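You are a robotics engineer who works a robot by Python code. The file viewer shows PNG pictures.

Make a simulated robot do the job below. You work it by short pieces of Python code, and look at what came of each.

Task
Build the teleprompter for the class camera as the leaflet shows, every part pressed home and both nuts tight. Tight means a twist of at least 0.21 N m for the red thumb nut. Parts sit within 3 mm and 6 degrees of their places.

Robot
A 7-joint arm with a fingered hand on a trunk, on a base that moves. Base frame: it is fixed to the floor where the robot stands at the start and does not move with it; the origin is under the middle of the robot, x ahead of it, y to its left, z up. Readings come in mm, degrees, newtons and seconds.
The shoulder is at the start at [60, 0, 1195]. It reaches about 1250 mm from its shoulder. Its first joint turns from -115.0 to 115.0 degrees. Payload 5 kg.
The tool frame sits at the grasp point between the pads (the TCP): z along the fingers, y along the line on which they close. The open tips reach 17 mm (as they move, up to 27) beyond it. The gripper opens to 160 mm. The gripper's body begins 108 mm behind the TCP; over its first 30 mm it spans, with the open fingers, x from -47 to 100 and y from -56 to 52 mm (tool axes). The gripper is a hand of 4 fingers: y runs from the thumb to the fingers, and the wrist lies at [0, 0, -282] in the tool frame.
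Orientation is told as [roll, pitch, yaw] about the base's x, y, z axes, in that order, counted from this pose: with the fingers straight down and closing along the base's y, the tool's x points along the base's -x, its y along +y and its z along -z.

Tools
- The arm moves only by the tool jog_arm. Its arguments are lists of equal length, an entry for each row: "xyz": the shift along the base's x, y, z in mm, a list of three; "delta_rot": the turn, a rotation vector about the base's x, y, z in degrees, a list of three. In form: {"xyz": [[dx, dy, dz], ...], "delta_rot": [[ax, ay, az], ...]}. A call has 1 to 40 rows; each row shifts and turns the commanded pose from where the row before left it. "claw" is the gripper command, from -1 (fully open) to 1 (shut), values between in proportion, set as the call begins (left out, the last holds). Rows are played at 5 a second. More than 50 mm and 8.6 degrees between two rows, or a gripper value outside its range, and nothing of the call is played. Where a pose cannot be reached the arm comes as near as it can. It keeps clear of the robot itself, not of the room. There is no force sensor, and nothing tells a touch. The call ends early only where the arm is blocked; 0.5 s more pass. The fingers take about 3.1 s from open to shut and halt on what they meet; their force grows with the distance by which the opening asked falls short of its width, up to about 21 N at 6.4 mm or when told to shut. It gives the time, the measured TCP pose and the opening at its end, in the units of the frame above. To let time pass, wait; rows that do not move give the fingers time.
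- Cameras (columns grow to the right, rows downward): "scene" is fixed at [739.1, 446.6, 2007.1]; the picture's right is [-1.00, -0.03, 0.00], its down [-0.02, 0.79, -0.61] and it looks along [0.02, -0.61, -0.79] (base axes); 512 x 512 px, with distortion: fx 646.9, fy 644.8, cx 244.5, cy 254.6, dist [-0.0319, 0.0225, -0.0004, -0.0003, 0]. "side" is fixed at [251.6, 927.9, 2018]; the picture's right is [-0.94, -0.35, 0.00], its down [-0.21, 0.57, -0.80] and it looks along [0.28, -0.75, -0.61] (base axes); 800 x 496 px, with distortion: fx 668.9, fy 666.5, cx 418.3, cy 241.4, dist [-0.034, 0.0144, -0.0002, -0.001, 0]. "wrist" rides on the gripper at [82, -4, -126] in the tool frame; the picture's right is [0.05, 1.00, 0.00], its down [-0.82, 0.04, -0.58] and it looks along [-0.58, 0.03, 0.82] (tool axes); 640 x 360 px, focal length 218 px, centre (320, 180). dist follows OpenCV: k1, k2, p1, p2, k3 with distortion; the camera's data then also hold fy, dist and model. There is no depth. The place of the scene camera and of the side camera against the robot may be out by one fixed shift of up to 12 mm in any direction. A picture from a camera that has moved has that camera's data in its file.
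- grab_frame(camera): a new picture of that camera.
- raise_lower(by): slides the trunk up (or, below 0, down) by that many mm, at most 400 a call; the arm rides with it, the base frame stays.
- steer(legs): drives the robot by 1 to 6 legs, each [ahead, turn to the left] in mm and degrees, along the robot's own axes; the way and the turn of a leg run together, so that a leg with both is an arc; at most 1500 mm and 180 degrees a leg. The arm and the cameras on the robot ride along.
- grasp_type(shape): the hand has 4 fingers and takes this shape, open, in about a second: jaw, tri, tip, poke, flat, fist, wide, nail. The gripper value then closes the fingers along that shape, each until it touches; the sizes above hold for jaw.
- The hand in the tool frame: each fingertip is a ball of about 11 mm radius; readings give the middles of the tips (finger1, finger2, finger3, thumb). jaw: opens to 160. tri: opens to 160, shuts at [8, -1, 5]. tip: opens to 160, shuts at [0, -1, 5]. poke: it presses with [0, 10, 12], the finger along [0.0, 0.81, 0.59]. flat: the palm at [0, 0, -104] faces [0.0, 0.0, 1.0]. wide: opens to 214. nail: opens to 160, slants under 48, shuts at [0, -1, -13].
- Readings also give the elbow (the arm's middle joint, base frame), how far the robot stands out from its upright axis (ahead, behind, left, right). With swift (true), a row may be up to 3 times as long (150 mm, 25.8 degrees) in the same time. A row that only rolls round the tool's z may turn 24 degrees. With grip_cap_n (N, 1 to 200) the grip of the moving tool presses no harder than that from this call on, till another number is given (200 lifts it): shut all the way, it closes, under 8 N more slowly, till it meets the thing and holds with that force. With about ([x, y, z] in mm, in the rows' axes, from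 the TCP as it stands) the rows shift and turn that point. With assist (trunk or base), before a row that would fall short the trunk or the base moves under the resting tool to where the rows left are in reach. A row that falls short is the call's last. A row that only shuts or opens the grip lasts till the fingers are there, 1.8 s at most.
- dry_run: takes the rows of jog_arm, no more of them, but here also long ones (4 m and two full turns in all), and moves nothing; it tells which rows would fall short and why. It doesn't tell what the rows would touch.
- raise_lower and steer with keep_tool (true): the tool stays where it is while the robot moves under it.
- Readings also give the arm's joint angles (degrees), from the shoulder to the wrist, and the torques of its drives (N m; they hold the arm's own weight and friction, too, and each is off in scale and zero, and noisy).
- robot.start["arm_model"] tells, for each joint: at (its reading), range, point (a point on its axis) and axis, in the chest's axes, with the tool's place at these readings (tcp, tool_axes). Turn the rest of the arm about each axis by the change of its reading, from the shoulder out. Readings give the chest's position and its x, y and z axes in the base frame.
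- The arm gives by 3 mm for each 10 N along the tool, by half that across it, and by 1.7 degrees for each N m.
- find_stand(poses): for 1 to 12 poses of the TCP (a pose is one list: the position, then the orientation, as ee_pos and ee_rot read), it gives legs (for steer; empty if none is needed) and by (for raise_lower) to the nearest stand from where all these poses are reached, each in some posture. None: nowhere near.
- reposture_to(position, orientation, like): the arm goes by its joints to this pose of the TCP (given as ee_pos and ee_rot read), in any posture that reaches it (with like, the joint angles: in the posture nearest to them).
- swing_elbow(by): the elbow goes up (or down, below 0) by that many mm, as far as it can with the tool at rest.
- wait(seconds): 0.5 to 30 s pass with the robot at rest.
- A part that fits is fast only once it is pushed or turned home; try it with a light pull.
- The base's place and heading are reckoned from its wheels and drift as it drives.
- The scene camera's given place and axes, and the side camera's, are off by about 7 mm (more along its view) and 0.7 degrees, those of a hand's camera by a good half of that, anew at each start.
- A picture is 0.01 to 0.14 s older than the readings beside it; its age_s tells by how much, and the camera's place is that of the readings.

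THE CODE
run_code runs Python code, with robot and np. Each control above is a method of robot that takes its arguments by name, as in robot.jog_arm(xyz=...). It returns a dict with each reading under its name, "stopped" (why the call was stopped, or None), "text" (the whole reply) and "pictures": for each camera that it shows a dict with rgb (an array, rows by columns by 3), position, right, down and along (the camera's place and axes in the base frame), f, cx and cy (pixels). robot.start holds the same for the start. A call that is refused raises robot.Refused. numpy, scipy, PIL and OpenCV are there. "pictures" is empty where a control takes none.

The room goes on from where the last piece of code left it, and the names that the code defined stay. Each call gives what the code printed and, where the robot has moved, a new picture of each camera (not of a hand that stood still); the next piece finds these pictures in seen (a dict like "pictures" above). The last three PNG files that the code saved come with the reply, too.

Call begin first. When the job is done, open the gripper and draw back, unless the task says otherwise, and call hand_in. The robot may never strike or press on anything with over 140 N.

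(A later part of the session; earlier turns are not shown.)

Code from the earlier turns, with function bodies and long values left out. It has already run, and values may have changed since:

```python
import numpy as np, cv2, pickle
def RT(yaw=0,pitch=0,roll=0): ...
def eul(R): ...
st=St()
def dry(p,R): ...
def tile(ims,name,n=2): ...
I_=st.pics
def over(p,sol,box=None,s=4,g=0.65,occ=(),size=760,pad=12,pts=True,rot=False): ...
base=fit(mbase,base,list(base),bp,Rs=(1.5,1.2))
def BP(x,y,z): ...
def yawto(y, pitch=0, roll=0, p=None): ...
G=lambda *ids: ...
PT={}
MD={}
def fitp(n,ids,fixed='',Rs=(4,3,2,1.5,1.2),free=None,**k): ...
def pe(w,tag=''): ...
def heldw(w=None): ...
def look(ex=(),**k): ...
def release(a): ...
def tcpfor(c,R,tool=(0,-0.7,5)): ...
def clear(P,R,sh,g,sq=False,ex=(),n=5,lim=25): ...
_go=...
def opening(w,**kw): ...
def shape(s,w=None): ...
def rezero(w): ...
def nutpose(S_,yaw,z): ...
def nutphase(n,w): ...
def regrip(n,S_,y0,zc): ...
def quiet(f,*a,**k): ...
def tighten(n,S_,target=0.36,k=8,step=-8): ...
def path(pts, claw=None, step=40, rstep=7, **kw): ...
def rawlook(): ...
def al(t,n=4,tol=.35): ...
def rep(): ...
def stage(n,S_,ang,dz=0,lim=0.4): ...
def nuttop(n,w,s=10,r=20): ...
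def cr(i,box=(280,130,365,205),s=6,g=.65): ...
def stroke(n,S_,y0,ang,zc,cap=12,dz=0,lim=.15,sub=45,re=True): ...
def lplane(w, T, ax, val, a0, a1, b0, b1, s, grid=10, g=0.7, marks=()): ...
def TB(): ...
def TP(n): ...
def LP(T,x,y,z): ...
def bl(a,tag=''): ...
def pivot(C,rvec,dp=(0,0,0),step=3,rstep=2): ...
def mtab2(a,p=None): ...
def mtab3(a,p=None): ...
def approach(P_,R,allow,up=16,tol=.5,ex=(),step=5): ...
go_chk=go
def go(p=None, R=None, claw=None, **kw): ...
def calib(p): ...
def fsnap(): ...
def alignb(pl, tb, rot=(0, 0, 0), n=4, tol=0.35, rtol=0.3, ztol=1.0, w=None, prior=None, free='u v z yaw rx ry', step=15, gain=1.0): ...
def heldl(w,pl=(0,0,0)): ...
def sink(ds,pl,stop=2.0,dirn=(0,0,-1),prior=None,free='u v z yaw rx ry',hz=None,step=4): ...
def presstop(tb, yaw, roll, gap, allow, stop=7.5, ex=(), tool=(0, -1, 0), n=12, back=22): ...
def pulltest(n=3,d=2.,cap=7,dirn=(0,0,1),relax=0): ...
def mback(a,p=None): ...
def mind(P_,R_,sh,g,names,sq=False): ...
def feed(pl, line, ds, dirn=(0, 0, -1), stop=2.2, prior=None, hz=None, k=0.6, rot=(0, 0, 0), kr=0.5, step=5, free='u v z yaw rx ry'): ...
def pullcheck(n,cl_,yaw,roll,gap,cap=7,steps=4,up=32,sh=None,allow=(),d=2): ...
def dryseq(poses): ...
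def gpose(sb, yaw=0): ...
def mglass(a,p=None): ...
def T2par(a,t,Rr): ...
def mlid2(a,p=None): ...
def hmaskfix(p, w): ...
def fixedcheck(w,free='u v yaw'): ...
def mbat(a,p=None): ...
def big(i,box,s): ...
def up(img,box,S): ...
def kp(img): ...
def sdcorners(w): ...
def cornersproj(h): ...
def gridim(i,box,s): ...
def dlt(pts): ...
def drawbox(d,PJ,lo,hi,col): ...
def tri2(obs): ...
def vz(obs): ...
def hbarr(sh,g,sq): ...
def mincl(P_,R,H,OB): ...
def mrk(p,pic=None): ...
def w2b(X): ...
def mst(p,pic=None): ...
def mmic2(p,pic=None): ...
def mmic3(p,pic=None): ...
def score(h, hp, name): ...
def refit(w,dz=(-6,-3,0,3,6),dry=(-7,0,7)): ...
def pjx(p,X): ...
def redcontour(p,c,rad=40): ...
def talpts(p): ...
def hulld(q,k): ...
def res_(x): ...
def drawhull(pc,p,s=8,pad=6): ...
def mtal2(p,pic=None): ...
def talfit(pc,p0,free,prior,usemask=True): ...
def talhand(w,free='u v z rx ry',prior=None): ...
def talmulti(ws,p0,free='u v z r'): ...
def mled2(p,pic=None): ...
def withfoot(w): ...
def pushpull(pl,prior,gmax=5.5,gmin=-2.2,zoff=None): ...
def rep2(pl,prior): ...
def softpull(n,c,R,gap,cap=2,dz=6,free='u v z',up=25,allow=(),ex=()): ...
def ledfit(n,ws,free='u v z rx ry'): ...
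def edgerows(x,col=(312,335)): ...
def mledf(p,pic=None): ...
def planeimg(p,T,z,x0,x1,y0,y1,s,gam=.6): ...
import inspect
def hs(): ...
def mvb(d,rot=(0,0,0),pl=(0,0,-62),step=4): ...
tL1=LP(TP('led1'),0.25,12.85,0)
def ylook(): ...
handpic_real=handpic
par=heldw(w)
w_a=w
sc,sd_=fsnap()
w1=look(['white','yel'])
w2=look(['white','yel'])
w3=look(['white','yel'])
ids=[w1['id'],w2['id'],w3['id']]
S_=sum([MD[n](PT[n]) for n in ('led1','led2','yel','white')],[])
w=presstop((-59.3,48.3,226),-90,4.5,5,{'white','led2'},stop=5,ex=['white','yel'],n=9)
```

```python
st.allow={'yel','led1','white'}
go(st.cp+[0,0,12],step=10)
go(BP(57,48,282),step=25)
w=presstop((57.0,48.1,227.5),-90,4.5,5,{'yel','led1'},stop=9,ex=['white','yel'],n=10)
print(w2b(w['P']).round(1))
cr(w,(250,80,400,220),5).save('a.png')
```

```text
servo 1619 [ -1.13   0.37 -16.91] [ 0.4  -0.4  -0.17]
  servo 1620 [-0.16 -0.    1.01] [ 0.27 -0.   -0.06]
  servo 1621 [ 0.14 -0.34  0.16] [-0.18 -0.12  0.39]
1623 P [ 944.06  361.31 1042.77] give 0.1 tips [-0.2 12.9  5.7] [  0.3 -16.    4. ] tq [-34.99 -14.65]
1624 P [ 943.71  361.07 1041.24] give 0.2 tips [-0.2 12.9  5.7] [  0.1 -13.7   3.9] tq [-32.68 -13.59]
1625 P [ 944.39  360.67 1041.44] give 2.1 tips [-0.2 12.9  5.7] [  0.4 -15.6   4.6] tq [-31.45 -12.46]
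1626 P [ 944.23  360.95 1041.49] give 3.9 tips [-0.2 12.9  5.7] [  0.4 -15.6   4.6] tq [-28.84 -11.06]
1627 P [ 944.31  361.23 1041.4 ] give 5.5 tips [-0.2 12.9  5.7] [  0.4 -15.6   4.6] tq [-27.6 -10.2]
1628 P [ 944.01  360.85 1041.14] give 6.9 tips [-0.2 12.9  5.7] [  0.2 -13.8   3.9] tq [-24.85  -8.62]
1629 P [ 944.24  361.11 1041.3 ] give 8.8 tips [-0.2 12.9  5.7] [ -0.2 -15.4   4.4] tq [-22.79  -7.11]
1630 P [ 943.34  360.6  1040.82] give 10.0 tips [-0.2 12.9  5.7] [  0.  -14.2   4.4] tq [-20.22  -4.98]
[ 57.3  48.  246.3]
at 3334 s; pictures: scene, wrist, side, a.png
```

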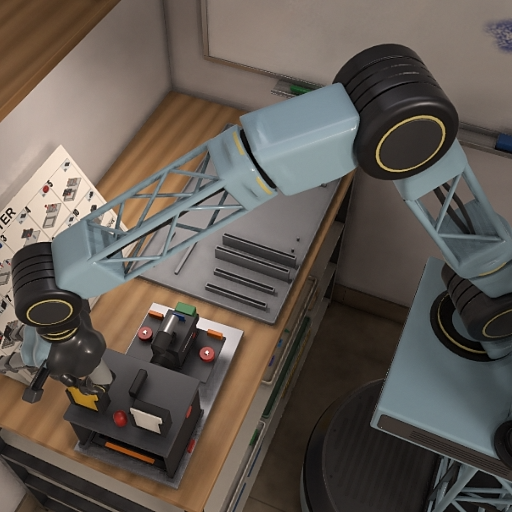

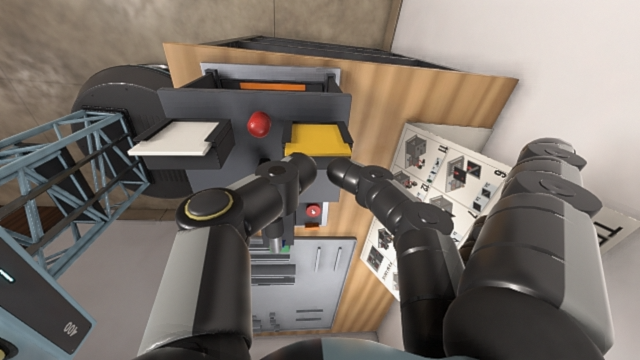

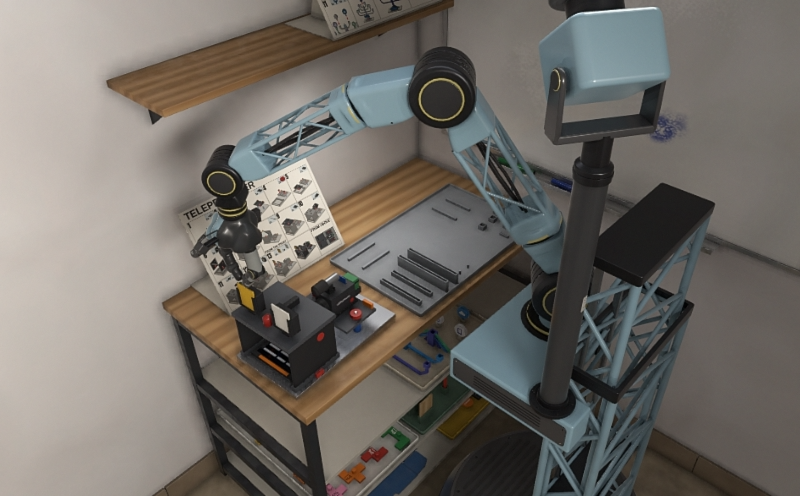

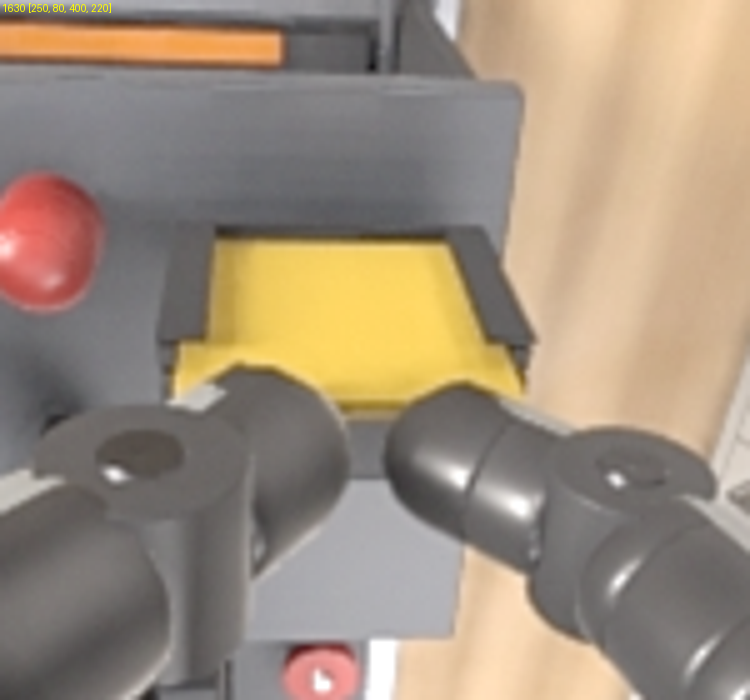

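```python
st.allow=set()
PT['yel']['z']=1021.0; PT['white']['z']=1021.3
go(st.cp+[0,0,25],step=12)
camt=np.array([82,-4,-126.])
for pit in (40,-40):
    R=RT(base['yaw']-90,pit,0); al=R@np.array([-.58,.03,.82]); print(pit,al.round(2))
```

```text
40 [ 0.02  0.08 -1.  ]
-40 [ 0.09 -0.97 -0.26]
at 3335 s; pictures: scene, wrist, side
```

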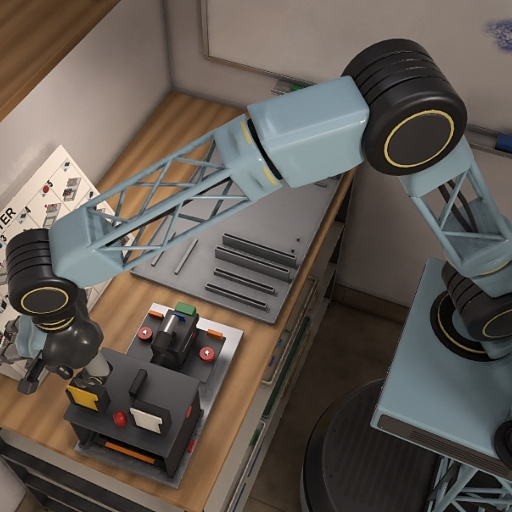

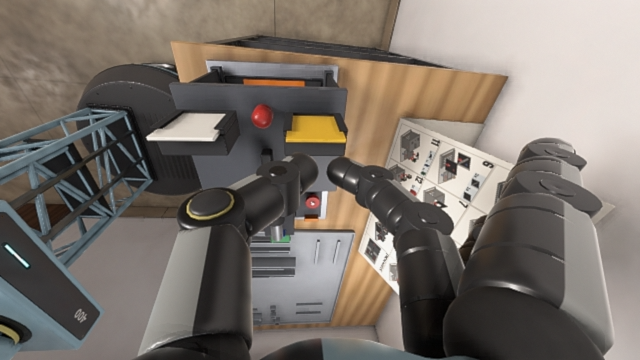

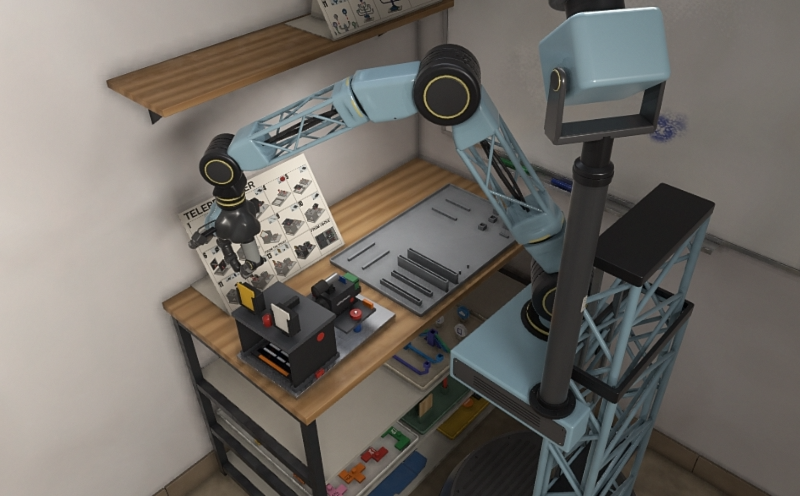

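```python
R=RT(base['yaw']-90,-40,0)
p1=BP(0,105,300); p2=BP(0,105,238)
print(dryseq([(p1,R),(p2,R)])['text'][:60]); clear(p2,R,'tip',5)
go(BP(0,105,300),step=25); go(p1,R); go(p2,R,step=15)
w=look(['white','yel']); pe(w); w_f=w
a=cr(w,(200,60,440,190),7); a.save('a.png')
```

```text
every row is in reach
fingertips at the last pose, as now bent (base frame): [[1103.0, 43.0, 1024.0], [986.0, 45.0, 1028.0], [1089.0, 0.0, 1063.0], [960.0, 55.0, 1030.0]]
every row is in reach
fingertips at the last pose, as now be
clear: 
 1631 P [ 883.24  414.71 1033.76] ypr [-86.44 -40.45  -0.47] P-cp [0.56 0.7  1.22] read-P [ 0.71  0.45 -0.66] gap 5.6
at 3339 s; pictures: scene, wrist, side, a.png
```

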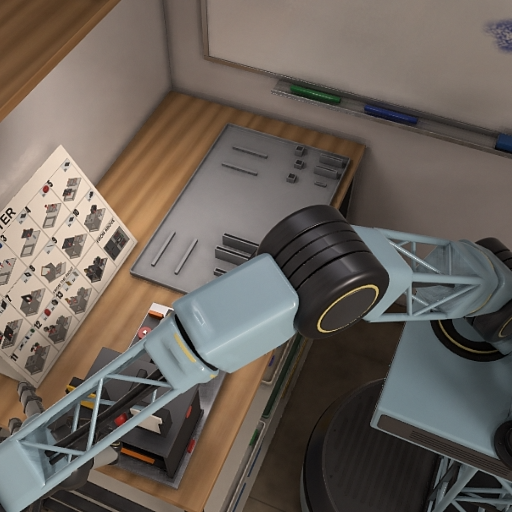

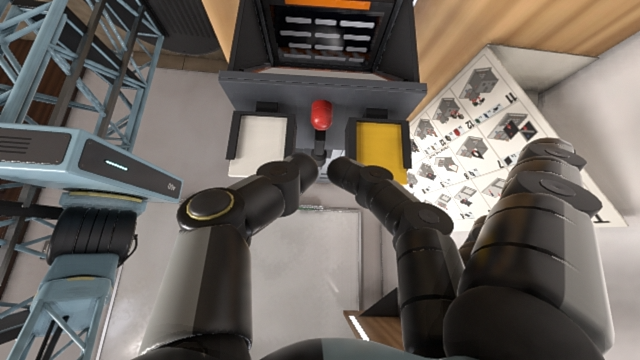

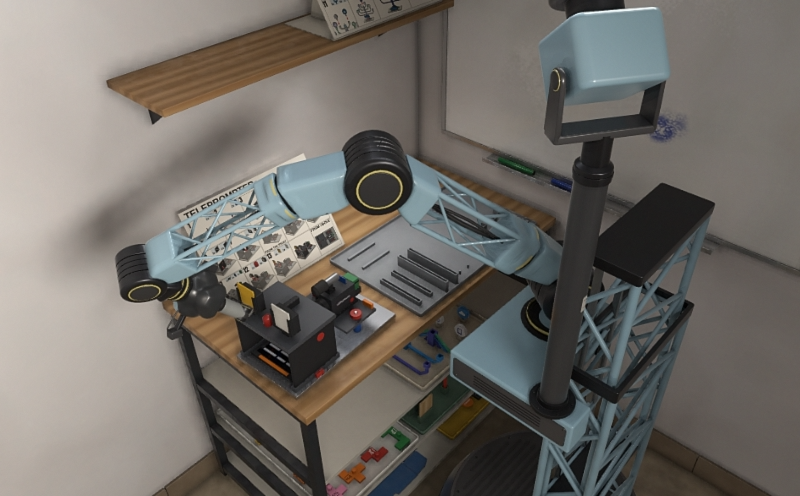

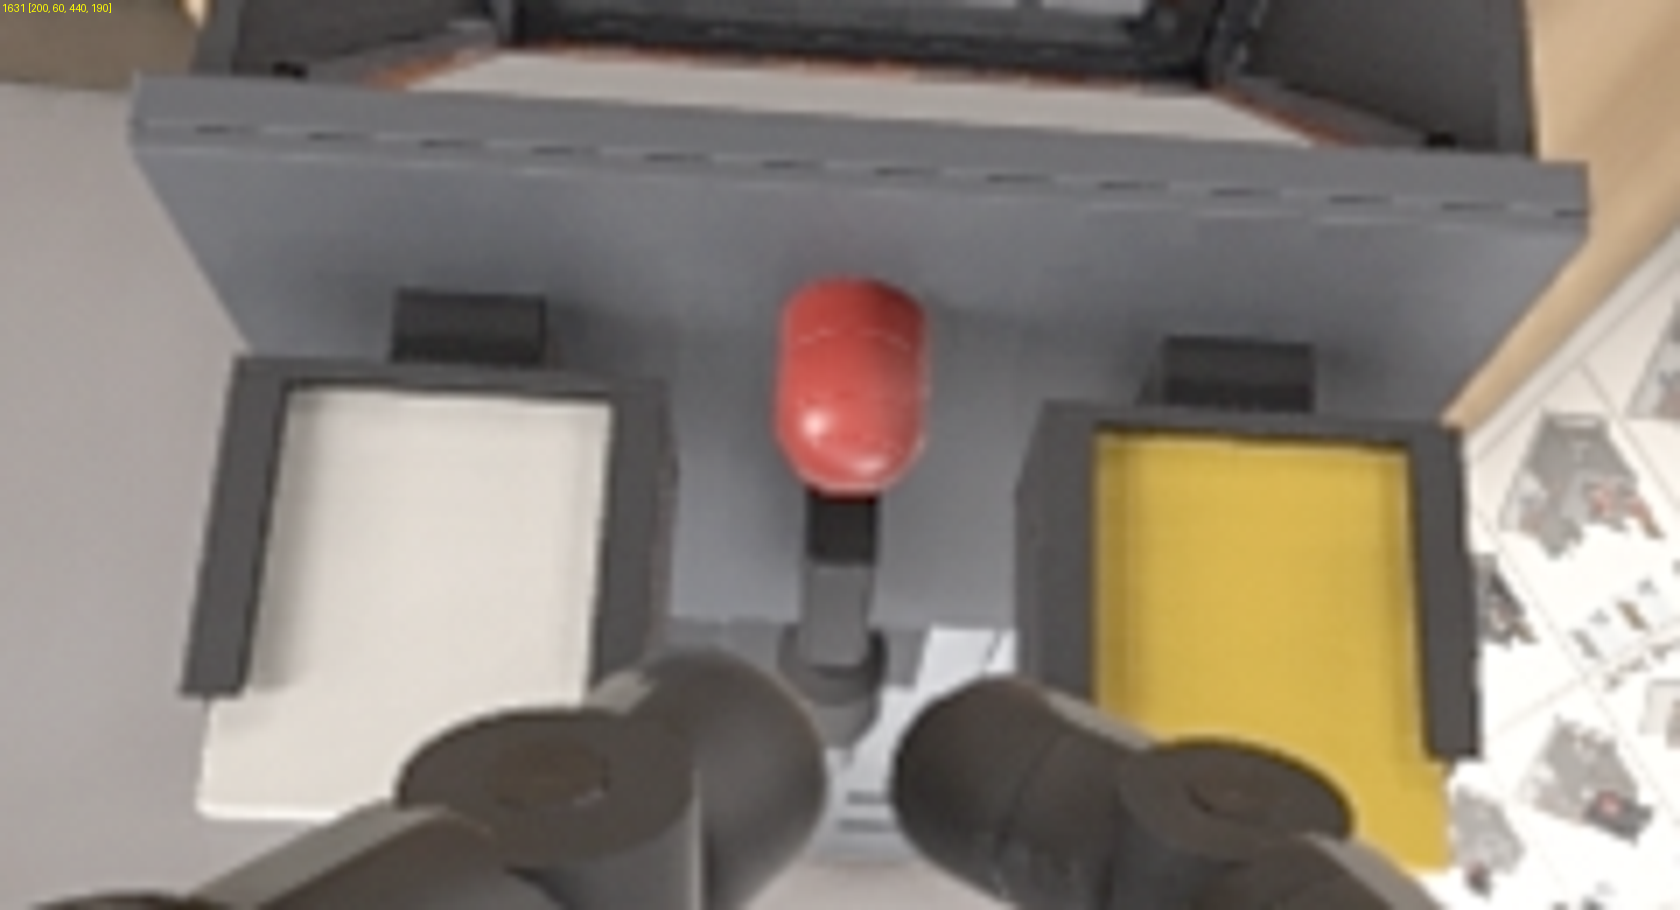

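```python
go(p1,step=15); go(BP(0,90,305),RT(base['yaw']-90,0,4.5)); go(BP(-59,48,290),step=25)
st.cp=look(['white','yel'])['P'].copy()
st.allow={'white','led2'}
w=presstop((-59.3,48.3,227.5),-90,4.5,5,{'white','led2'},stop=9,ex=['white','yel'],n=10)
print('white',w2b(w['P']).round(1))
R=RT(base['yaw']-90,0,4.5)
for n,x,f in (('led2',-59.2,'white'),('led1',57.0,'yel')):
    P_=tcpfor(BP(x,30.5,210+19.3),R,(0,-1,0)); print(n,mind(P_,R,'tip',5,['white','yel','tally','lid']))
```

```text
servo 1633 [ -0.61   0.1  -15.71] [ 0.41 -0.31  0.19]
  servo 1634 [ 0.27  0.31 -0.58] [-0.25 -0.09 -0.22]
  servo 1635 [-0.05  0.52  0.22] [0.22 0.11 0.27]
1637 P [ 827.49  352.66 1042.65] give 0.5 tips [-0.2 12.9  5.7] [  0.5 -14.9   3.6] tq [-28.83 -14.64]
1638 P [ 826.97  352.52 1042.39] give 2.0 tips [-0.2 12.9  5.7] [  0.5 -14.9   3.6] tq [-26.98 -13.56]
1639 P [ 826.4   352.84 1041.68] give 3.0 tips [-0.2 12.9  5.7] [ -0.3 -15.1   3.2] tq [-25.7  -12.71]
1640 P [ 826.94  352.43 1041.82] give 4.8 tips [-0.2 12.9  5.7] [ -0.1 -13.8   3.9] tq [-22.77 -10.86]
1641 P [ 827.    352.61 1042.01] give 6.7 tips [-0.2 12.9  5.7] [ -0.6 -14.3   4.2] tq [-20.62  -9.9 ]
1642 P [ 827.29  352.81 1041.7 ] give 8.1 tips [-0.2 12.9  5.7] [  0.  -14.8   4.4] tq [-18.18  -8.23]
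1643 P [ 827.51  352.87 1041.16] give 9.2 tips [-0.2 12.9  5.7] [  0.2 -16.2   4.4] tq [-17.71  -7.28]
white [-58.8  47.3 246.6]
led2 {'white': (np.float64(3.9), 'thumb-0'), 'yel': (np.float64(17.8), 'f1-tip'), 'tally': (np.float64(54.7), 'f2-tip'), 'lid': (np.float64(55.5), 'thumb-tip')}
led1 {'white': (np.float64(44.6), 'thumb-1'), 'yel': (np.float64(3.5), 'thumb-0'), 'tally': (np.float64(52.7), 'thumb-tip'), 'lid': (np.float64(55.5), 'thumb-tip')}
at 3357 s; pictures: scene, wrist, side
```

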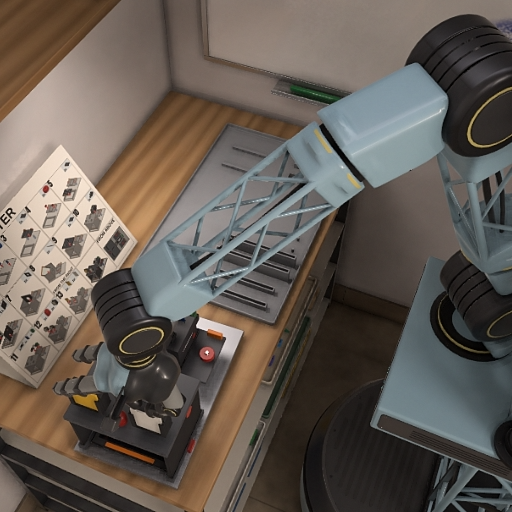

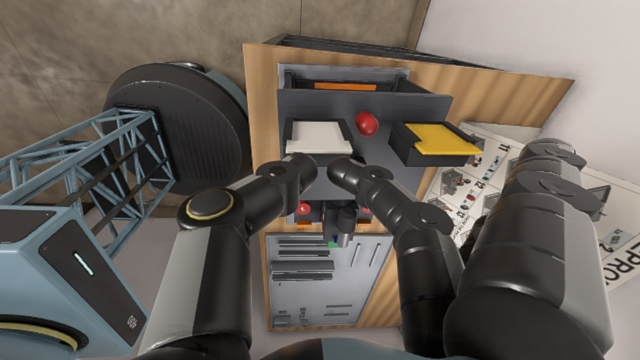

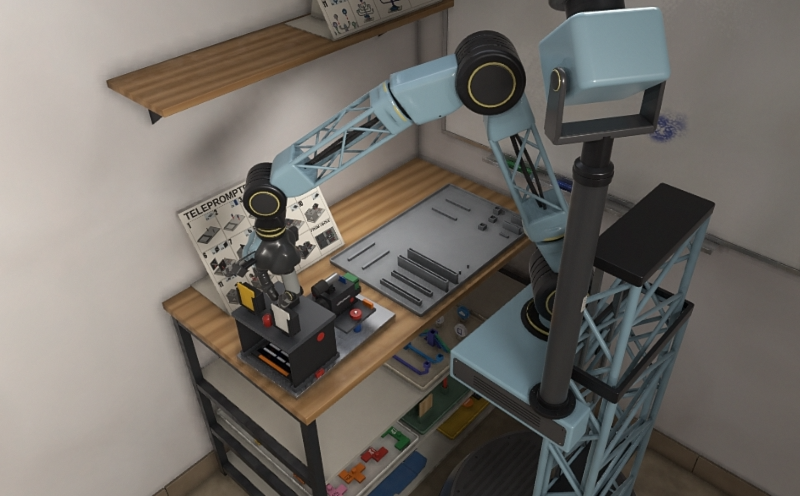

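```python
for n,x in (('led2',-59.2),('led1',57.0)):
    st.allow=set()
    go(BP(x,31,275),step=25)
    st.allow={n,'white','yel'}
    w=presstop((x,31,210.5),-90,4.5,5,{n,'white','yel'},stop=7.5,ex=['white','yel'],n=10,back=40)
    print(n,w2b(w['P']).round(1))
cr(w,(250,80,400,220),5).save('a.png')
```

```text
servo 1644 [  0.92   1.43 -16.22] [ 0.5  -0.4   0.26]
  servo 1645 [-0.94  1.23  0.47] [-0.26 -0.22 -0.18]
  servo 1646 [ 0.6   0.05 -1.  ] [ 0.22  0.18 -0.3 ]
1648 P [ 828.73  336.9  1027.75] give 1.6 tips [-0.2 12.9  5.7] [  0.7 -14.2   4.1] tq [-26.44 -13.64]
1649 P [ 828.46  337.05 1026.96] give 2.5 tips [-0.2 12.9  5.7] [  0.7 -14.2   4.1] tq [-25.05 -12.42]
1650 P [ 828.38  337.21 1026.89] give 4.1 tips [-0.2 12.9  5.7] [  0.7 -14.2   4.1] tq [-22.95 -11.88]
1651 P [ 828.52  337.19 1027.24] give 6.2 tips [-0.2 12.9  5.7] [  0.7 -14.2   4.1] tq [-21.   -10.94]
1652 P [ 828.01  337.14 1026.7 ] give 7.3 tips [-0.2 12.9  5.7] [  0.3 -13.6   4.4] tq [-18.9  -9.6]
1653 P [ 828.34  337.14 1026.72] give 9.1 tips [-0.2 12.9  5.7] [  0.3 -13.6   4.4] tq [-18.1   -8.27]
led2 [-58.9  31.6 232.2]
  servo 1654 [  0.93   1.9  -17.65] [ 0.53 -0.3   0.17]
  servo 1655 [-0.99  0.14  0.23] [-0.2  -0.05 -0.32]
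  servo 1656 [-0.12 -0.1  -1.04] [-0.19 -0.08  0.21]
1658 P [ 945.55  343.67 1026.63] give 0.4 tips [-0.2 12.9  5.7] [ -0.1 -13.9   4.3] tq [-32.   -13.65]
1659 P [ 945.25  343.75 1026.57] give 2.0 tips [-0.2 12.9  5.7] [ -0.1 -13.9   4.3] tq [-30.31 -11.62]
1660 P [ 945.49  343.56 1026.52] give 3.7 tips [-0.2 12.9  5.7] [ -0.1 -13.9   4.3] tq [-28.92 -10.69]
1661 P [ 945.27  343.54 1026.57] give 5.4 tips [-0.2 12.9  5.7] [ -0.1 -13.9   4.3] tq [-25.74  -8.84]
1662 P [ 945.89  343.65 1026.32] give 6.9 tips [-0.2 12.9  5.7] [  1.1 -15.2   4.2] tq [-23.58  -7.48]
1663 P [ 945.47  343.65 1026.37] give 8.6 tips [-0.2 12.9  5.7] [  1.1 -15.2   4.2] tq [-20.78  -5.98]
led1 [ 58.4  31.  231.8]
at 3386 s; pictures: scene, wrist, side, a.png
```

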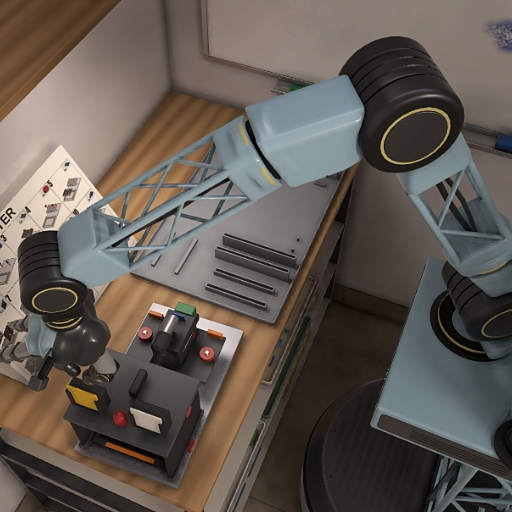

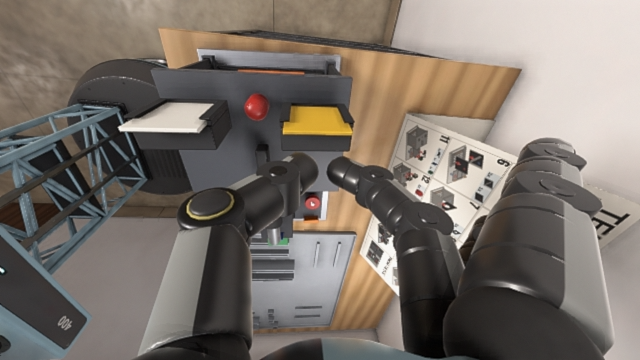

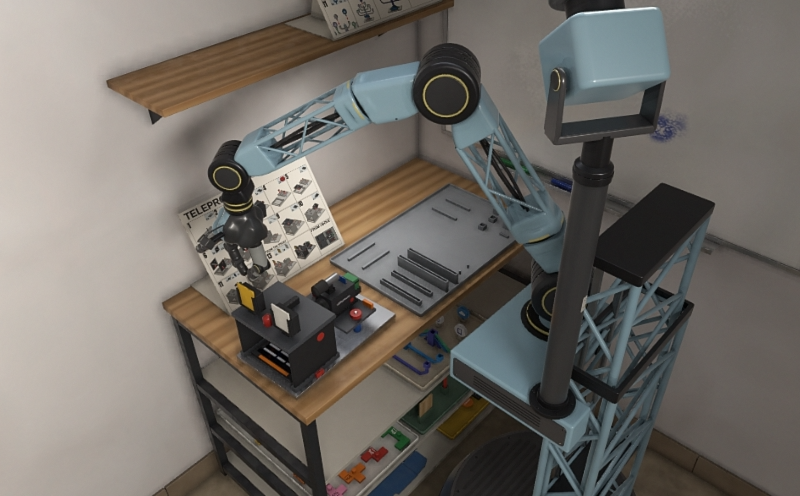

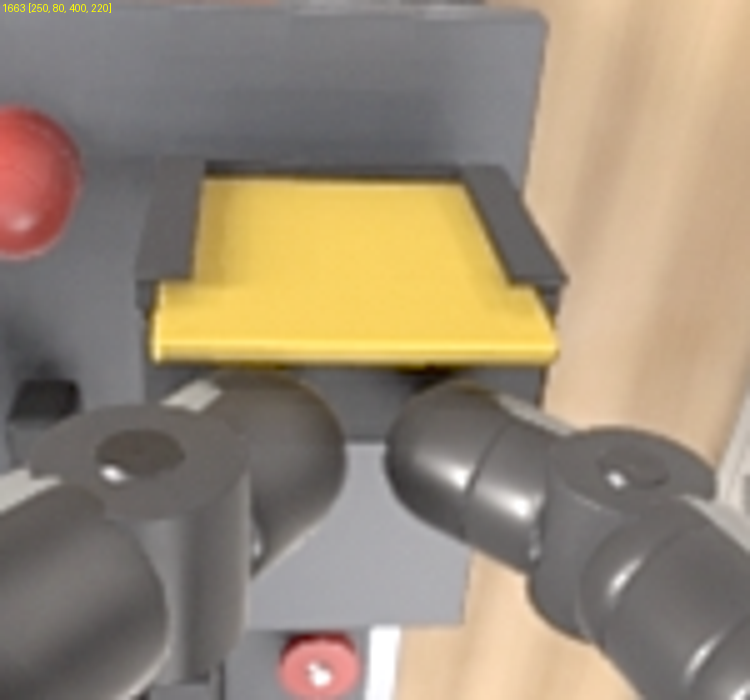

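```python
print(type(I_),len(I_))
it=I_.values() if isinstance(I_,dict) else I_
rows=[]
for p in it:
    try:
        if p.get('cam')!='wrist' or 'tp' not in p: continue
        P=p.get('P',p['tp']); l=w2b(np.array(P,float)); c=w2b(np.array(p['cp'],float))
        if 1200<p['id']<1504 and 15<l[1]<60 and l[2]<236 and p['tips'] is not None:
            tips=np.array(p['tips']); g=tips[1][1]-tips[3][1]-23
            if g<12: rows.append((p['id'],l.round(1).tolist(),round(float(w2b(np.array(p['tp'],float))[2]),1),round(float(l[2]-c[2]),1),round(float(g),1),eul(np.array(p['tR'])).round(0).tolist()))
    except Exception as e: pass
for r in rows: print(r)
```

```text
<class 'list'> 1664
(1305, [0.6, 46.5, 210.1], 210.3, -0.1, -6.6, [-30.0, -0.0, 4.0])
(1306, [1.5, 46.2, 193.5], 193.3, -0.7, -6.6, [-30.0, -0.0, 5.0])
(1307, [0.2, 46.1, 194.4], 194.8, -0.3, -6.6, [-30.0, -0.0, 5.0])
(1308, [0.4, 46.2, 191.5], 191.7, -0.2, -6.6, [-30.0, -0.0, 5.0])
(1309, [0.5, 46.4, 190.3], 191.2, 0.2, -6.6, [-30.0, -0.0, 5.0])
(1310, [0.9, 46.5, 188.2], 187.3, -0.1, -6.6, [-30.0, -0.0, 5.0])
(1311, [0.7, 46.2, 188.1], 187.2, 1.5, -7.2, [-30.0, -0.0, 5.0])
(1312, [1.0, 46.3, 188.2], 187.2, 3.3, -6.5, [-30.0, 0.0, 4.0])
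(1313, [0.8, 46.1, 187.9], 186.9, 4.7, -6.8, [-30.0, 0.0, 4.0])
(1314, [0.6, 45.7, 187.7], 186.9, 6.1, -8.0, [-30.0, 0.0, 4.0])
(1398, [57.5, 36.4, 235.4], 235.7, 0.0, -6.9, [4.0, -0.0, 4.0])
(1399, [58.3, 35.5, 234.9], 235.2, -0.3, -6.9, [3.0, 0.0, 5.0])
(1400, [58.7, 34.6, 231.9], 232.2, -0.3, -6.9, [3.0, 0.0, 5.0])
(1401, [58.9, 34.7, 230.6], 230.9, 0.0, -6.4, [3.0, 0.0, 5.0])
(1402, [58.6, 34.6, 230.2], 230.7, 1.4, -6.6, [3.0, 0.0, 5.0])
(1403, [58.7, 34.7, 230.0], 230.5, 2.9, -5.5, [3.0, 0.0, 5.0])
(1404, [58.8, 34.8, 229.9], 230.7, 4.5, -5.5, [3.0, 0.0, 5.0])
(1405, [58.6, 34.9, 229.7], 230.6, 6.0, -5.5, [3.0, -0.0, 5.0])
(1422, [57.7, 36.0, 235.9], 237.4, 0.3, -5.4, [3.0, 0.0, 4.0])
(1423, [57.7, 36.1, 235.0], 235.4, -0.1, -5.4, [3.0, 0.0, 4.0])
(1424, [58.2, 35.8, 232.0], 232.1, -0.1, -5.4, [3.0, 0.0, 4.0])
(1425, [58.4, 36.0, 231.6], 231.6, 1.2, -5.4, [3.0, 0.0, 4.0])
(1426, [58.4, 35.7, 231.6], 231.4, 2.9, -5.4, [3.0, 0.0, 4.0])
(1427, [58.4, 35.4, 231.2], 231.1, 4.2, -5.4, [3.0, -0.0, 4.0])
(1428, [58.3, 35.0, 231.1], 231.0, 5.7, -6.7, [3.0, -0.0, 5.0])
(1429, [58.4, 35.1, 230.9], 230.9, 7.2, -6.7, [3.0, -0.0, 4.0])
(1430, [58.3, 34.4, 230.7], 230.6, 8.7, -6.7, [3.0, -0.0, 5.0])
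(1431, [58.3, 34.2, 230.5], 231.0, 10.2, -7.2, [3.0, -0.0, 4.0])
(1432, [58.4, 34.1, 230.3], 230.9, 11.8, -7.2, [4.0, -0.0, 4.0])
at 3386 s; pictures: none, as the robot has not moved
```

```python
print('raw z last presses',[round(float(w2b(np.array(G(i)[0]['tp'],float))[2]),1) for i in (1650,1653,1660,1663)])
for nm,tb,yaws in (('tally',(0,45,168.8),(0,-10,-180)),('mic',None,(0,-90,-180)),('bat',(0.2,-227,103.6),(0,-90,-180))):
    print(nm,{k:round(float(v),1) for k,v in PT[nm].items()}, w2b(TP(nm)[0]).round(1))
    if tb is None: continue
    for y in yaws:
        R=RT(base['yaw']+y,0,4.5); P_=tcpfor(BP(tb[0],tb[1],tb[2]+19.3),R,(0,-1,0)); print('  ',y,end=' '); clear(P_,R,'tip',3,ex=[nm],n=4)
rows=[]
for p in I_:
    if p.get('cam')!='wrist' or 'tp' not in p: continue
    P=p.get('P',p['tp']); l=w2b(np.array(P,float)); c=w2b(np.array(p['cp'],float))
    if 1000<p['id']<1504 and -175<l[1]<-125 and abs(l[0])<15 and l[2]<180 and l[2]-c[2]>1.2: print(p['id'],l.round(1),round(float(l[2]-c[2]),1),eul(np.array(p['tR'])).round(0),np.round(p['tips'][[1,3],1],1))
```

```text
raw z last presses [233.6, 233.7, 231.8, 231.6]
tally {'u': 886.0, 'v': 354.2, 'z': 939.7, 'yaw': 0.0, 'rx': 0.0, 'ry': 0.0, 'r': 10.6, 'h': 16.3, 'd': 10.1} [ -0.3  45.2 145.1]
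   0 clear: led1/thumb-0 12.9, led2/thumb-0 14.5, yel/f2-tip 19.9, lid/thumb-tip 20.4
   -10 clear: led2/thumb-1 10.1, led1/f2-tip 13.8, yel/f2-tip 17.5, lid/thumb-tip 20.5
   -180 clear: led1/thumb-tip 14.8, led2/thumb-tip 16.2, yel/thumb-tip 18.4, lid/thumb-tip 20.5
mic {'u': 898.5, 'v': 159.8, 'z': 932.9, 'yaw': 3.3, 'rx': 0.6, 'ry': -0.3, 'r1': 10.1, 'r2': 14.2, 'y0': -31.5, 'y1': 10.0, 'y2': 44.2, 'fw': 7.0, 'fy': -3.3, 'fh': 29.2} [   0.4 -149.7  138.4]
bat {'u': 902.9, 'v': 82.6, 'z': 854.2, 'yaw': 3.1, 'w': 18.8, 'l': 11.0, 'h': 44.0, 'rx': 0.0, 'ry': 0.0, 's0': 32.4, 's1': 37.4} [   0.1 -227.    59.7]
   0 clear: sd/f2-0 -5.8, mic/f2-1 -2.9, cam/f2-tip -0.8, lid/f3-tip 18.4
   -90 clear: cam/thumb-tip 5.7, sd/thumb-0 15.4
   -180 clear: mic/thumb-1 -6.7, sd/thumb-0 -4.2, cam/thumb-tip -2.2
Traceback (most recent call last):
  File "code364", line 10, in <module>
    P=p.get('P',p['tp']); l=w2b(np.array(P,float)); c=w2b(np.array(p['cp'],float))
                                                                   ~^^^^^^
KeyError: 'cp'
at 3386 s; pictures: none, as the robot has not moved
```

```python
for p in I_:
    if p.get('cam')!='wrist' or 'tp' not in p or 'cp' not in p: continue
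    P=p.get('P',p['tp']); l=w2b(np.array(P,float)); c=w2b(np.array(p['cp'],float))
    if 1000<p['id']<1504 and -245<l[1]<-125 and abs(l[0])<15 and l[2]<180 and l[2]-c[2]>2.5: print(p['id'],l.round(1),round(float(l[2]-c[2]),1),eul(np.array(p['tR'])).round(0),np.round(p['tips'][[1,3]],1).tolist())
st.allow=set()
go(BP(0,45,290),step=25)
yawto(base['yaw'],0,4.5,BP(0,45,290))
opening(3,grip_cap_n=200)
w=look(); st.cp=w['P'].copy()
go(BP(0,46,235),step=12); w=look(); pe(w); print(w2b(w['P']).round(1))
st.allow={'tally'}
w=presstop((0,45.2,168.8),0,4.5,3,{'tally'},stop=4.5,ex=['tally'],tool=(0,-1.3,0),n=8,back=30)
print(w2b(w['P']).round(1))
cr(w,(250,80,400,220),5).save('a.png')
```

```text
6.9, 6.1], [-0.2, -29.1, 4.3]]
1036 [  -0.1 -225.8  100.3] 9.7 [-86.  -1.   3.] [[0.6, 26.9, 6.1], [-0.2, -29.1, 4.3]]
1037 [  -0.1 -225.8  100.3] 11.3 [-87.  -1.   3.] [[0.6, 26.9, 6.1], [-0.2, -29.1, 4.3]]
1038 [   0.1 -225.5   99.1] 11.6 [-86.  -1.   3.] [[0.6, 26.9, 6.1], [-0.1, -29.6, 3.0]]
1039 [   0.4 -225.4  101.1] 7.1 [-86.  -1.   3.] [[0.0, 27.2, 6.7], [0.4, -29.9, 4.0]]
1040 [   0.3 -225.1  101.5] 6.3 [-86.  -1.   3.] [[0.0, 27.2, 6.7], [0.4, -29.9, 4.0]]
1041 [   0.4 -225.2  101.5] 5.1 [-87.  -1.   3.] [[0.0, 27.2, 6.7], [0.4, -29.9, 4.0]]
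1042 [   0.4 -225.4  102.1] 4.5 [-86.  -1.   3.] [[0.0, 27.2, 6.7], [0.4, -29.9, 4.0]]
1043 [  -0.1 -225.3  140.5] 5.3 [-87.  -1.   3.] [[0.0, 33.8, 7.1], [0.3, -37.4, 4.7]]
1048 [   1.4 -228.6  150.5] 5.5 [-86.  -0.   4.] [[0.1, 5.4, 6.1], [0.1, -11.4, 4.1]]
1049 [   1.5 -227.3  129.4] 5.9 [-87.   0.   4.] [[0.1, 5.4, 6.1], [0.1, -11.4, 4.1]]
1050 [   1.3 -226.1  126.4] 6.0 [-87.   0.   4.] [[0.1, 5.4, 6.1], [0.1, -11.4, 4.1]]
1051 [   0.9 -226.   124.8] 6.1 [-87.   0.   4.] [[0.1, 5.4, 6.1], [0.1, -11.4, 4.1]]
1052 [   0.8 -226.   124.6] 7.5 [-87.   0.   4.] [[0.1, 5.4, 6.1], [0.2, -12.0, 3.1]]
1053 [   0.6 -226.4  124. ] 8.6 [-87.   0.   4.] [[0.1, 5.4, 6.1], [-0.1, -9.5, 2.6]]
1054 [   0.4 -226.4  123.8] 10.2 [-87.   0.   4.] [[0.1, 5.4, 6.1], [-0.1, -9.5, 2.6]]
1055 [   0.7 -226.2  123.6] 11.6 [-87.   0.   4.] [[0.1, 5.4, 6.1], [-0.1, -9.5, 2.6]]
1056 [   0.4 -225.9  123.6] 13.3 [-87.   0.   4.] [[0.1, 5.4, 6.1], [-0.1, -9.5, 2.6]]
1057 [   0.  -226.2  122.9] 14.3 [-87.   0.   4.] [[0.1, 5.4, 6.1], [-0.1, -9.5, 2.6]]
1081 [   1.1 -195.7  148.3] 6.3 [-177.    0.    8.] [[0.3, 8.9, 5.8], [0.3, -11.0, 3.3]]
1082 [   0.5 -196.7  148.2] 6.5 [-178.    0.    8.] [[0.3, 8.9, 5.8], [0.3, -11.0, 3.3]]
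1083 [  -0.1 -196.4  139.1] 7.2 [-177.   -0.    8.] [[0.3, 8.9, 5.8], [0.3, -11.0, 3.3]]
1084 [   1.3 -196.9  138.2] 6.8 [-177.   -0.    8.] [[0.3, 8.9, 5.8], [0.3, -11.0, 3.3]]
1085 [   0.7 -196.9  138.4] 6.8 [-177.   -0.    8.] [[0.3, 8.9, 5.8], [0.3, -11.0, 3.3]]
1086 [   0.9 -196.5  138.5] 6.8 [-177.    0.    8.] [[0.3, 8.9, 5.8], [0.3, -11.0, 3.3]]
1087 [   0.9 -196.4  137.3] 7.1 [-177.    0.    8.] [[0.3, 8.9, 5.8], [0.3, -11.0, 3.3]]
1088 [   0.1 -196.6  135.3] 6.6 [-177.    0.    8.] [[0.3, 8.9, 5.8], [0.3, -11.0, 3.3]]
1089 [   0.6 -197.3  133.6] 6.4 [-177.    0.    8.] [[-0.2, 7.9, 5.9], [0.3, -11.0, 3.3]]
1090 [   0.7 -197.4  132.3] 6.6 [-177.    0.    8.] [[-0.2, 7.9, 5.9], [-0.3, -11.3, 2.8]]
1091 [   0.1 -197.4  130.8] 7.1 [-177.   -0.    8.] [[-0.2, 7.9, 5.9], [0.3, -11.4, 4.1]]
1092 [   0.2 -197.3  128.7] 7.0 [-177.   -0.    8.] [[-0.2, 7.9, 5.9], [0.1, -11.6, 2.7]]
1093 [   0.5 -197.6  128.2] 8.0 [-177.    0.    8.] [[-0.2, 7.9, 5.9], [0.1, -11.6, 2.7]]
1094 [   1.1 -197.6  128.2] 6.8 [-177.    0.    8.] [[-0.2, 7.9, 5.9], [0.1, -11.6, 2.7]]
1095 [   1.1 -197.6  160.2] 6.8 [-177.    0.    8.] [[0.9, 17.8, 5.9], [-0.2, -20.5, 4.7]]
1100 [   2.1 -197.5  165.1] 6.4 [-87.  -0.   4.] [[0.7, 6.9, 5.3], [0.3, -9.4, 2.3]]
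1101 [   1.2 -197.7  164.8] 5.7 [-87.  -0.   4.] [[0.7, 6.9, 5.3], [0.3, -9.4, 2.3]]
1102 [   1.7 -198.8  162.5] 6.4 [-87.  -0.   4.] [[0.7, 6.9, 5.3], [0.3, -9.4, 2.3]]
1103 [   2.1 -199.3  161.2] 6.9 [-87.  -0.   4.] [[0.7, 6.9, 5.3], [0.3, -9.4, 2.3]]
1104 [   1.3 -199.4  158.7] 6.0 [-87.  -0.   4.] [[0.7, 6.9, 5.3], [0.3, -9.4, 2.3]]
1105 [   1.5 -199.2  157.1] 6.1 [-87.  -0.   4.] [[0.7, 6.9, 5.3], [0.3, -9.4, 2.3]]
1106 [   1.6 -199.2  156.2] 7.0 [-87.  -0.   4.] [[0.7, 6.9, 5.3], [0.3, -9.4, 2.3]]
1107 [   1.7 -199.1  154. ] 6.4 [-87.  -0.   4.] [[0.7, 6.9, 5.3], [0.3, -9.4, 2.3]]
1108 [   1.6 -199.   152. ] 6.1 [-87.  -0.   4.] [[0.7, 6.9, 5.3], [0.3, -9.4, 2.3]]
1109 [   1.8 -199.2  150.8] 6.6 [-87.  -0.   4.] [[0.7, 6.9, 5.3], [0.3, -9.4, 2.3]]
1110 [   1.1 -199.   148.2] 5.7 [-87.  -0.   4.] [[0.7, 6.9, 5.3], [0.3, -9.4, 2.3]]
1111 [   1.1 -198.9  147.3] 6.6 [-87.  -0.   4.] [[0.7, 6.9, 5.3], [0.3, -9.4, 2.3]]
1112 [   1.5 -199.6  145.6] 6.5 [-87.  -0.   4.] [[0.7, 6.9, 5.3], [0.3, -9.4, 2.3]]
1113 [   1.7 -199.5  144. ] 6.7 [-87.  -0.   4.] [[0.7, 6.9, 5.3], [0.3, -9.4, 2.3]]
1114 [   0.4 -198.7  143.1] 7.5 [-87.  -0.   4.] [[0.7, 6.9, 5.3], [0.3, -9.4, 2.3]]
1115 [   1.5 -197.4  171.5] 6.9 [-87.  -0.   4.] [[0.7, 6.9, 5.3], [0.3, -9.4, 2.3]]
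1116 [   2.  -199.6  148. ] 6.3 [-87.  -0.   4.] [[0.7, 6.9, 5.3], [0.3, -9.4, 2.3]]
1117 [   1.6 -197.6  149.3] 7.0 [-87.  -0.   4.] [[0.7, 6.9, 5.3], [0.3, -9.4, 2.3]]
1118 [   1.8 -197.4  145.6] 6.3 [-87.  -0.   4.] [[0.7, 6.9, 5.3], [0.3, -9.4, 2.3]]
1119 [   1.9 -197.3  144.3] 6.7 [-87.  -0.   4.] [[0.7, 6.9, 5.3], [0.3, -9.4, 2.3]]
1120 [   2.  -197.   143.1] 7.1 [-87.  -0.   4.] [[0.7, 6.9, 5.3], [0.3, -9.4, 2.3]]
1121 [   1.9 -196.8  142.7] 8.5 [-87.  -0.   4.] [[0.7, 6.9, 5.3], [0.3, -9.4, 2.3]]
1122 [   1.4 -197.6  142.2] 9.7 [-87.  -0.   4.] [[0.0, 7.4, 5.2], [0.3, -9.4, 2.3]]
1123 [   1.4 -197.3  141.9] 11.1 [-87.  -0.   4.] [[0.0, 7.4, 5.2], [0.3, -9.4, 2.3]]
1124 [   1.3 -197.2  141.8] 12.7 [-87.  -0.   4.] [[0.0, 7.4, 5.2], [0.7, -9.4, 1.9]]
1125 [   1.4 -197.4  156.8] 5.7 [-87.  -0.   4.] [[0.8, 6.7, 5.4], [0.5, -8.8, 3.2]]
1126 [  -0.5 -217.7  172.5] 6.4 [-87.  -0.   4.] [[0.8, 6.7, 5.4], [0.5, -8.8, 3.2]]
1127 [  -0.2 -214.3  175.9] 5.9 [-125.   -0.   -0.] [[0.8, 6.7, 5.4], [0.5, -8.8, 3.2]]
1128 [   0.4 -198.7  165.3] 7.5 [-177.   -0.    6.] [[0.3, 17.0, 6.1], [-0.1, -20.2, 4.2]]
1129 [   0.4 -198.5  141.5] 7.2 [-177.    0.    6.] [[0.3, 17.0, 6.1], [-0.1, -20.2, 4.2]]
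1130 [   0.3 -199.1  132.5] 7.1 [-177.    0.    6.] [[0.3, 17.0, 6.1], [-0.1, -20.2, 4.2]]
1131 [   0.1 -197.5  128.9] 8.2 [-177.    0.    6.] [[0.3, 17.0, 6.1], [-0.1, -19.1, 3.7]]
1132 [   0.  -197.7  128. ] 7.3 [-177.    0.    6.] [[0.0, 8.2, 5.8], [0.4, -12.6, 3.2]]
1133 [   0.5 -198.6  128.8] 6.7 [-177.    0.    6.] [[-0.1, 8.8, 5.3], [0.4, -12.6, 3.2]]
1134 [   0.4 -198.2  130.2] 6.5 [-177.    0.    6.] [[-0.1, 8.8, 5.3], [0.4, -12.6, 3.2]]
1135 [   0.6 -198.   131.4] 6.3 [-177.    0.    6.] [[-0.1, 8.8, 5.3], [0.4, -12.6, 3.2]]
1136 [   1.5 -198.7  173. ] 8.1 [-87.   0.   4.] [[0.2, 8.5, 6.6], [0.1, -8.9, 4.3]]
1137 [   1.4 -198.6  173. ] 8.1 [-87.   0.   4.] [[0.2, 8.5, 6.6], [0.1, -8.9, 4.3]]
1138 [   1.4 -197.   149.2] 8.3 [-87.   0.   4.] [[0.2, 8.5, 6.6], [0.1, -8.9, 4.3]]
1139 [   1.8 -198.   149.1] 8.5 [-87.   0.   4.] [[0.2, 8.5, 6.6], [0.1, -8.9, 4.3]]
1140 [   2.1 -198.9  145.7] 8.0 [-87.   0.   4.] [[0.2, 8.5, 6.6], [0.1, -8.9, 4.3]]
1141 [   1.7 -198.7  144.2] 8.2 [-87.   0.   4.] [[0.2, 8.5, 6.6], [0.1, -8.9, 4.3]]
1142 [   1.2 -199.1  143.2] 8.9 [-87.   0.   4.] [[0.2, 8.5, 6.6], [-0.6, -9.6, 2.5]]
1143 [   1.2 -198.7  143. ] 10.5 [-87.   0.   4.] [[0.2, 8.5, 6.6], [-0.6, -9.6, 2.5]]
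1144 [   1.2 -198.4  142.8] 12.0 [-87.   0.   4.] [[0.2, 8.5, 6.6], [0.0, -8.6, 2.4]]
1145 [   1.1 -198.4  142.6] 13.5 [-87.  -0.   4.] [[0.2, 8.5, 6.6], [0.0, -8.6, 2.4]]
1146 [   1.1 -198.7  142.3] 14.9 [-87.  -0.   4.] [[0.2, 8.5, 6.6], [0.0, -8.6, 2.4]]
1147 [   0.7 -198.5  142. ] 16.2 [-87.  -0.   4.] [[0.2, 8.5, 6.6], [0.0, -8.6, 2.4]]
1148 [   0.9 -198.5  142. ] 17.9 [-87.  -0.   4.] [[0.2, 8.5, 6.6], [0.0, -8.6, 2.4]]
1149 [   1.  -198.5  141.7] 19.4 [-87.   0.   4.] [[0.2, 8.5, 6.6], [0.0, -8.6, 2.4]]
1252 [  -0.9 -148.7  137.8] 2.6 [93. -9. 15.] [[0.1, 15.4, 5.2], [-0.2, -20.1, 3.0]]
1253 [  -0.7 -148.7  137.4] 3.5 [93. -9. 15.] [[-0.1, 16.2, 6.1], [-0.2, -20.1, 3.0]]
1254 [  -0.8 -148.5  136.9] 4.3 [93. -9. 15.] [[-0.1, 16.2, 6.1], [-0.5, -18.7, 3.7]]
1255 [  -0.6 -149.   136.7] 5.4 [93. -9. 15.] [[-0.1, 16.2, 6.1], [-0.5, -18.7, 3.7]]
1256 [  -0.3 -149.1  135.8] 5.8 [93. -9. 14.] [[-0.1, 16.2, 6.1], [-0.5, -18.7, 3.7]]
1257 [  -0.5 -149.1  136.2] 3.7 [93. -9. 14.] [[-0.1, 16.2, 6.1], [-0.5, -18.7, 3.7]]
Traceback (most recent call last):
  File "code365", line 6, in <module>
    go(BP(0,45,290),step=25)
    ~~^^^^^^^^^^^^^^^^^^^^^^
  File "code143", line 5, in go
    return go_chk(p,R,claw,**kw)
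TypeError: 'list' object is not callable
at 3386 s; pictures: none, as the robot has not moved
```

```python
import dis,types
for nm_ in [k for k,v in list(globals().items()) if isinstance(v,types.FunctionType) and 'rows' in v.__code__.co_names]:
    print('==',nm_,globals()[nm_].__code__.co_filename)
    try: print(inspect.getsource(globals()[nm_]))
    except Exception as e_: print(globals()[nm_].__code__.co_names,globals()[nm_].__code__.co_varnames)
import gc
cand=[o for o in gc.get_objects() if isinstance(o,types.FunctionType) and o.__name__=='rows']; print(cand)
```

```text
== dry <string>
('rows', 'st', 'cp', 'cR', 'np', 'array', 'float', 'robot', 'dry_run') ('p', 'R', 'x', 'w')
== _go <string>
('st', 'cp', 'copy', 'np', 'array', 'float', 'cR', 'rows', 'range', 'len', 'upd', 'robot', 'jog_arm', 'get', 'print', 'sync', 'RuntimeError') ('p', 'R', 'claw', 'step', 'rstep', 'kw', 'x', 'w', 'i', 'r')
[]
at 3386 s; pictures: none, as the robot has not moved
```

```python
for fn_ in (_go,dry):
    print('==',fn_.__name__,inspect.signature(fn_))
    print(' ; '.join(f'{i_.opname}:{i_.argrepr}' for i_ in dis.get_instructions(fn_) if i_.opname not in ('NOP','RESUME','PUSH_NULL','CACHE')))
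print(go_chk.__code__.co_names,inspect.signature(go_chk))
```

```text
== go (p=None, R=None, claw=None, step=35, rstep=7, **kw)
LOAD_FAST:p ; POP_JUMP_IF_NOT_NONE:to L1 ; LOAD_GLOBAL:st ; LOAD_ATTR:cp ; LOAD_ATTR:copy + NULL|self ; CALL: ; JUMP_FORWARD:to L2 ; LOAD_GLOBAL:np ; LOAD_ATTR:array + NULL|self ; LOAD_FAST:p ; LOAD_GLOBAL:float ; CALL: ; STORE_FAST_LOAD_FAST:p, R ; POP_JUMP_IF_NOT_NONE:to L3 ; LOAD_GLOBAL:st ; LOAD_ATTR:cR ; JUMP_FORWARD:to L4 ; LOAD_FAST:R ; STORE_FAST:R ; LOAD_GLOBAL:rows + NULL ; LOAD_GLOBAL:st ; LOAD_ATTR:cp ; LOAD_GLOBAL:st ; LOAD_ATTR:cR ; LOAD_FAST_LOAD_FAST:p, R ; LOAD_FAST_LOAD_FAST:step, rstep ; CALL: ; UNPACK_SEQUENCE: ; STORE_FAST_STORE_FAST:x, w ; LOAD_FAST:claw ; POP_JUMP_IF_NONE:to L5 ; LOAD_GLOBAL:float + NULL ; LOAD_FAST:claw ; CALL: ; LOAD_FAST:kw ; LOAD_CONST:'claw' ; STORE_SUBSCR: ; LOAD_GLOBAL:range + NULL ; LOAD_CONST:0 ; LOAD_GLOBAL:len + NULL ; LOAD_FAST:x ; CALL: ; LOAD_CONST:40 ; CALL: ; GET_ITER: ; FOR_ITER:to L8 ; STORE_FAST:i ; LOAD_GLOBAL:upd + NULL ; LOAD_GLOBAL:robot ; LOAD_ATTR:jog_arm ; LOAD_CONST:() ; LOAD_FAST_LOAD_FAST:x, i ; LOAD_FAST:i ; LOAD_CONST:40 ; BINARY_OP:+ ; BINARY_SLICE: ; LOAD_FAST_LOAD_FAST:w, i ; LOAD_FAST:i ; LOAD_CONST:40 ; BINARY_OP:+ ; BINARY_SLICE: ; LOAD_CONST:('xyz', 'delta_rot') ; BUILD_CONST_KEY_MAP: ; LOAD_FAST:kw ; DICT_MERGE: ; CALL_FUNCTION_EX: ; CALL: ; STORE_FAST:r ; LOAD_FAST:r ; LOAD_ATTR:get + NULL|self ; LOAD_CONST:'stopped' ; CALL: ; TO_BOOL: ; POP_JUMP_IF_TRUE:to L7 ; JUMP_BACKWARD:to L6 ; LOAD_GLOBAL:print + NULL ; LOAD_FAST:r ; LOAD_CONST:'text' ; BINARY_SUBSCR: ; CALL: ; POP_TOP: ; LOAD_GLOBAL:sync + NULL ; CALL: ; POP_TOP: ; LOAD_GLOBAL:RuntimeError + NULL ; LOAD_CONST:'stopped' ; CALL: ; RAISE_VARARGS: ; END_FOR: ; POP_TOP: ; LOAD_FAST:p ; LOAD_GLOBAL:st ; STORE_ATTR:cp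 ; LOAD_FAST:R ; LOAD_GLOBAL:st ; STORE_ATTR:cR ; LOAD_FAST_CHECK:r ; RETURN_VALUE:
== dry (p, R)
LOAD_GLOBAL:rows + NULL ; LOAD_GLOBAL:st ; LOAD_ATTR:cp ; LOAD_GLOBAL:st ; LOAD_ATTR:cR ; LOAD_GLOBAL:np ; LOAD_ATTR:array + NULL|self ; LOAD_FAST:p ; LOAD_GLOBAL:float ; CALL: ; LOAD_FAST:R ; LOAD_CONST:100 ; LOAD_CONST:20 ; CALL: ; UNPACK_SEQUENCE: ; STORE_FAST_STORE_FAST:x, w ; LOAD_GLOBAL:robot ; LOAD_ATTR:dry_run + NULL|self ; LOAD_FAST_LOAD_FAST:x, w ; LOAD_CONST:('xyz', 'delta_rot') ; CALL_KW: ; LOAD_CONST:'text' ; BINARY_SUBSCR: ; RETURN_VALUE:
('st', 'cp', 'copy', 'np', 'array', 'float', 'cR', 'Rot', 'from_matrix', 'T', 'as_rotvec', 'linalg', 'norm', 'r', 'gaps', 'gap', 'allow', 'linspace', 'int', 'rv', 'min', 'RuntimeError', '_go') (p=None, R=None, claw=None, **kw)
at 3386 s; pictures: none, as the robot has not moved
```

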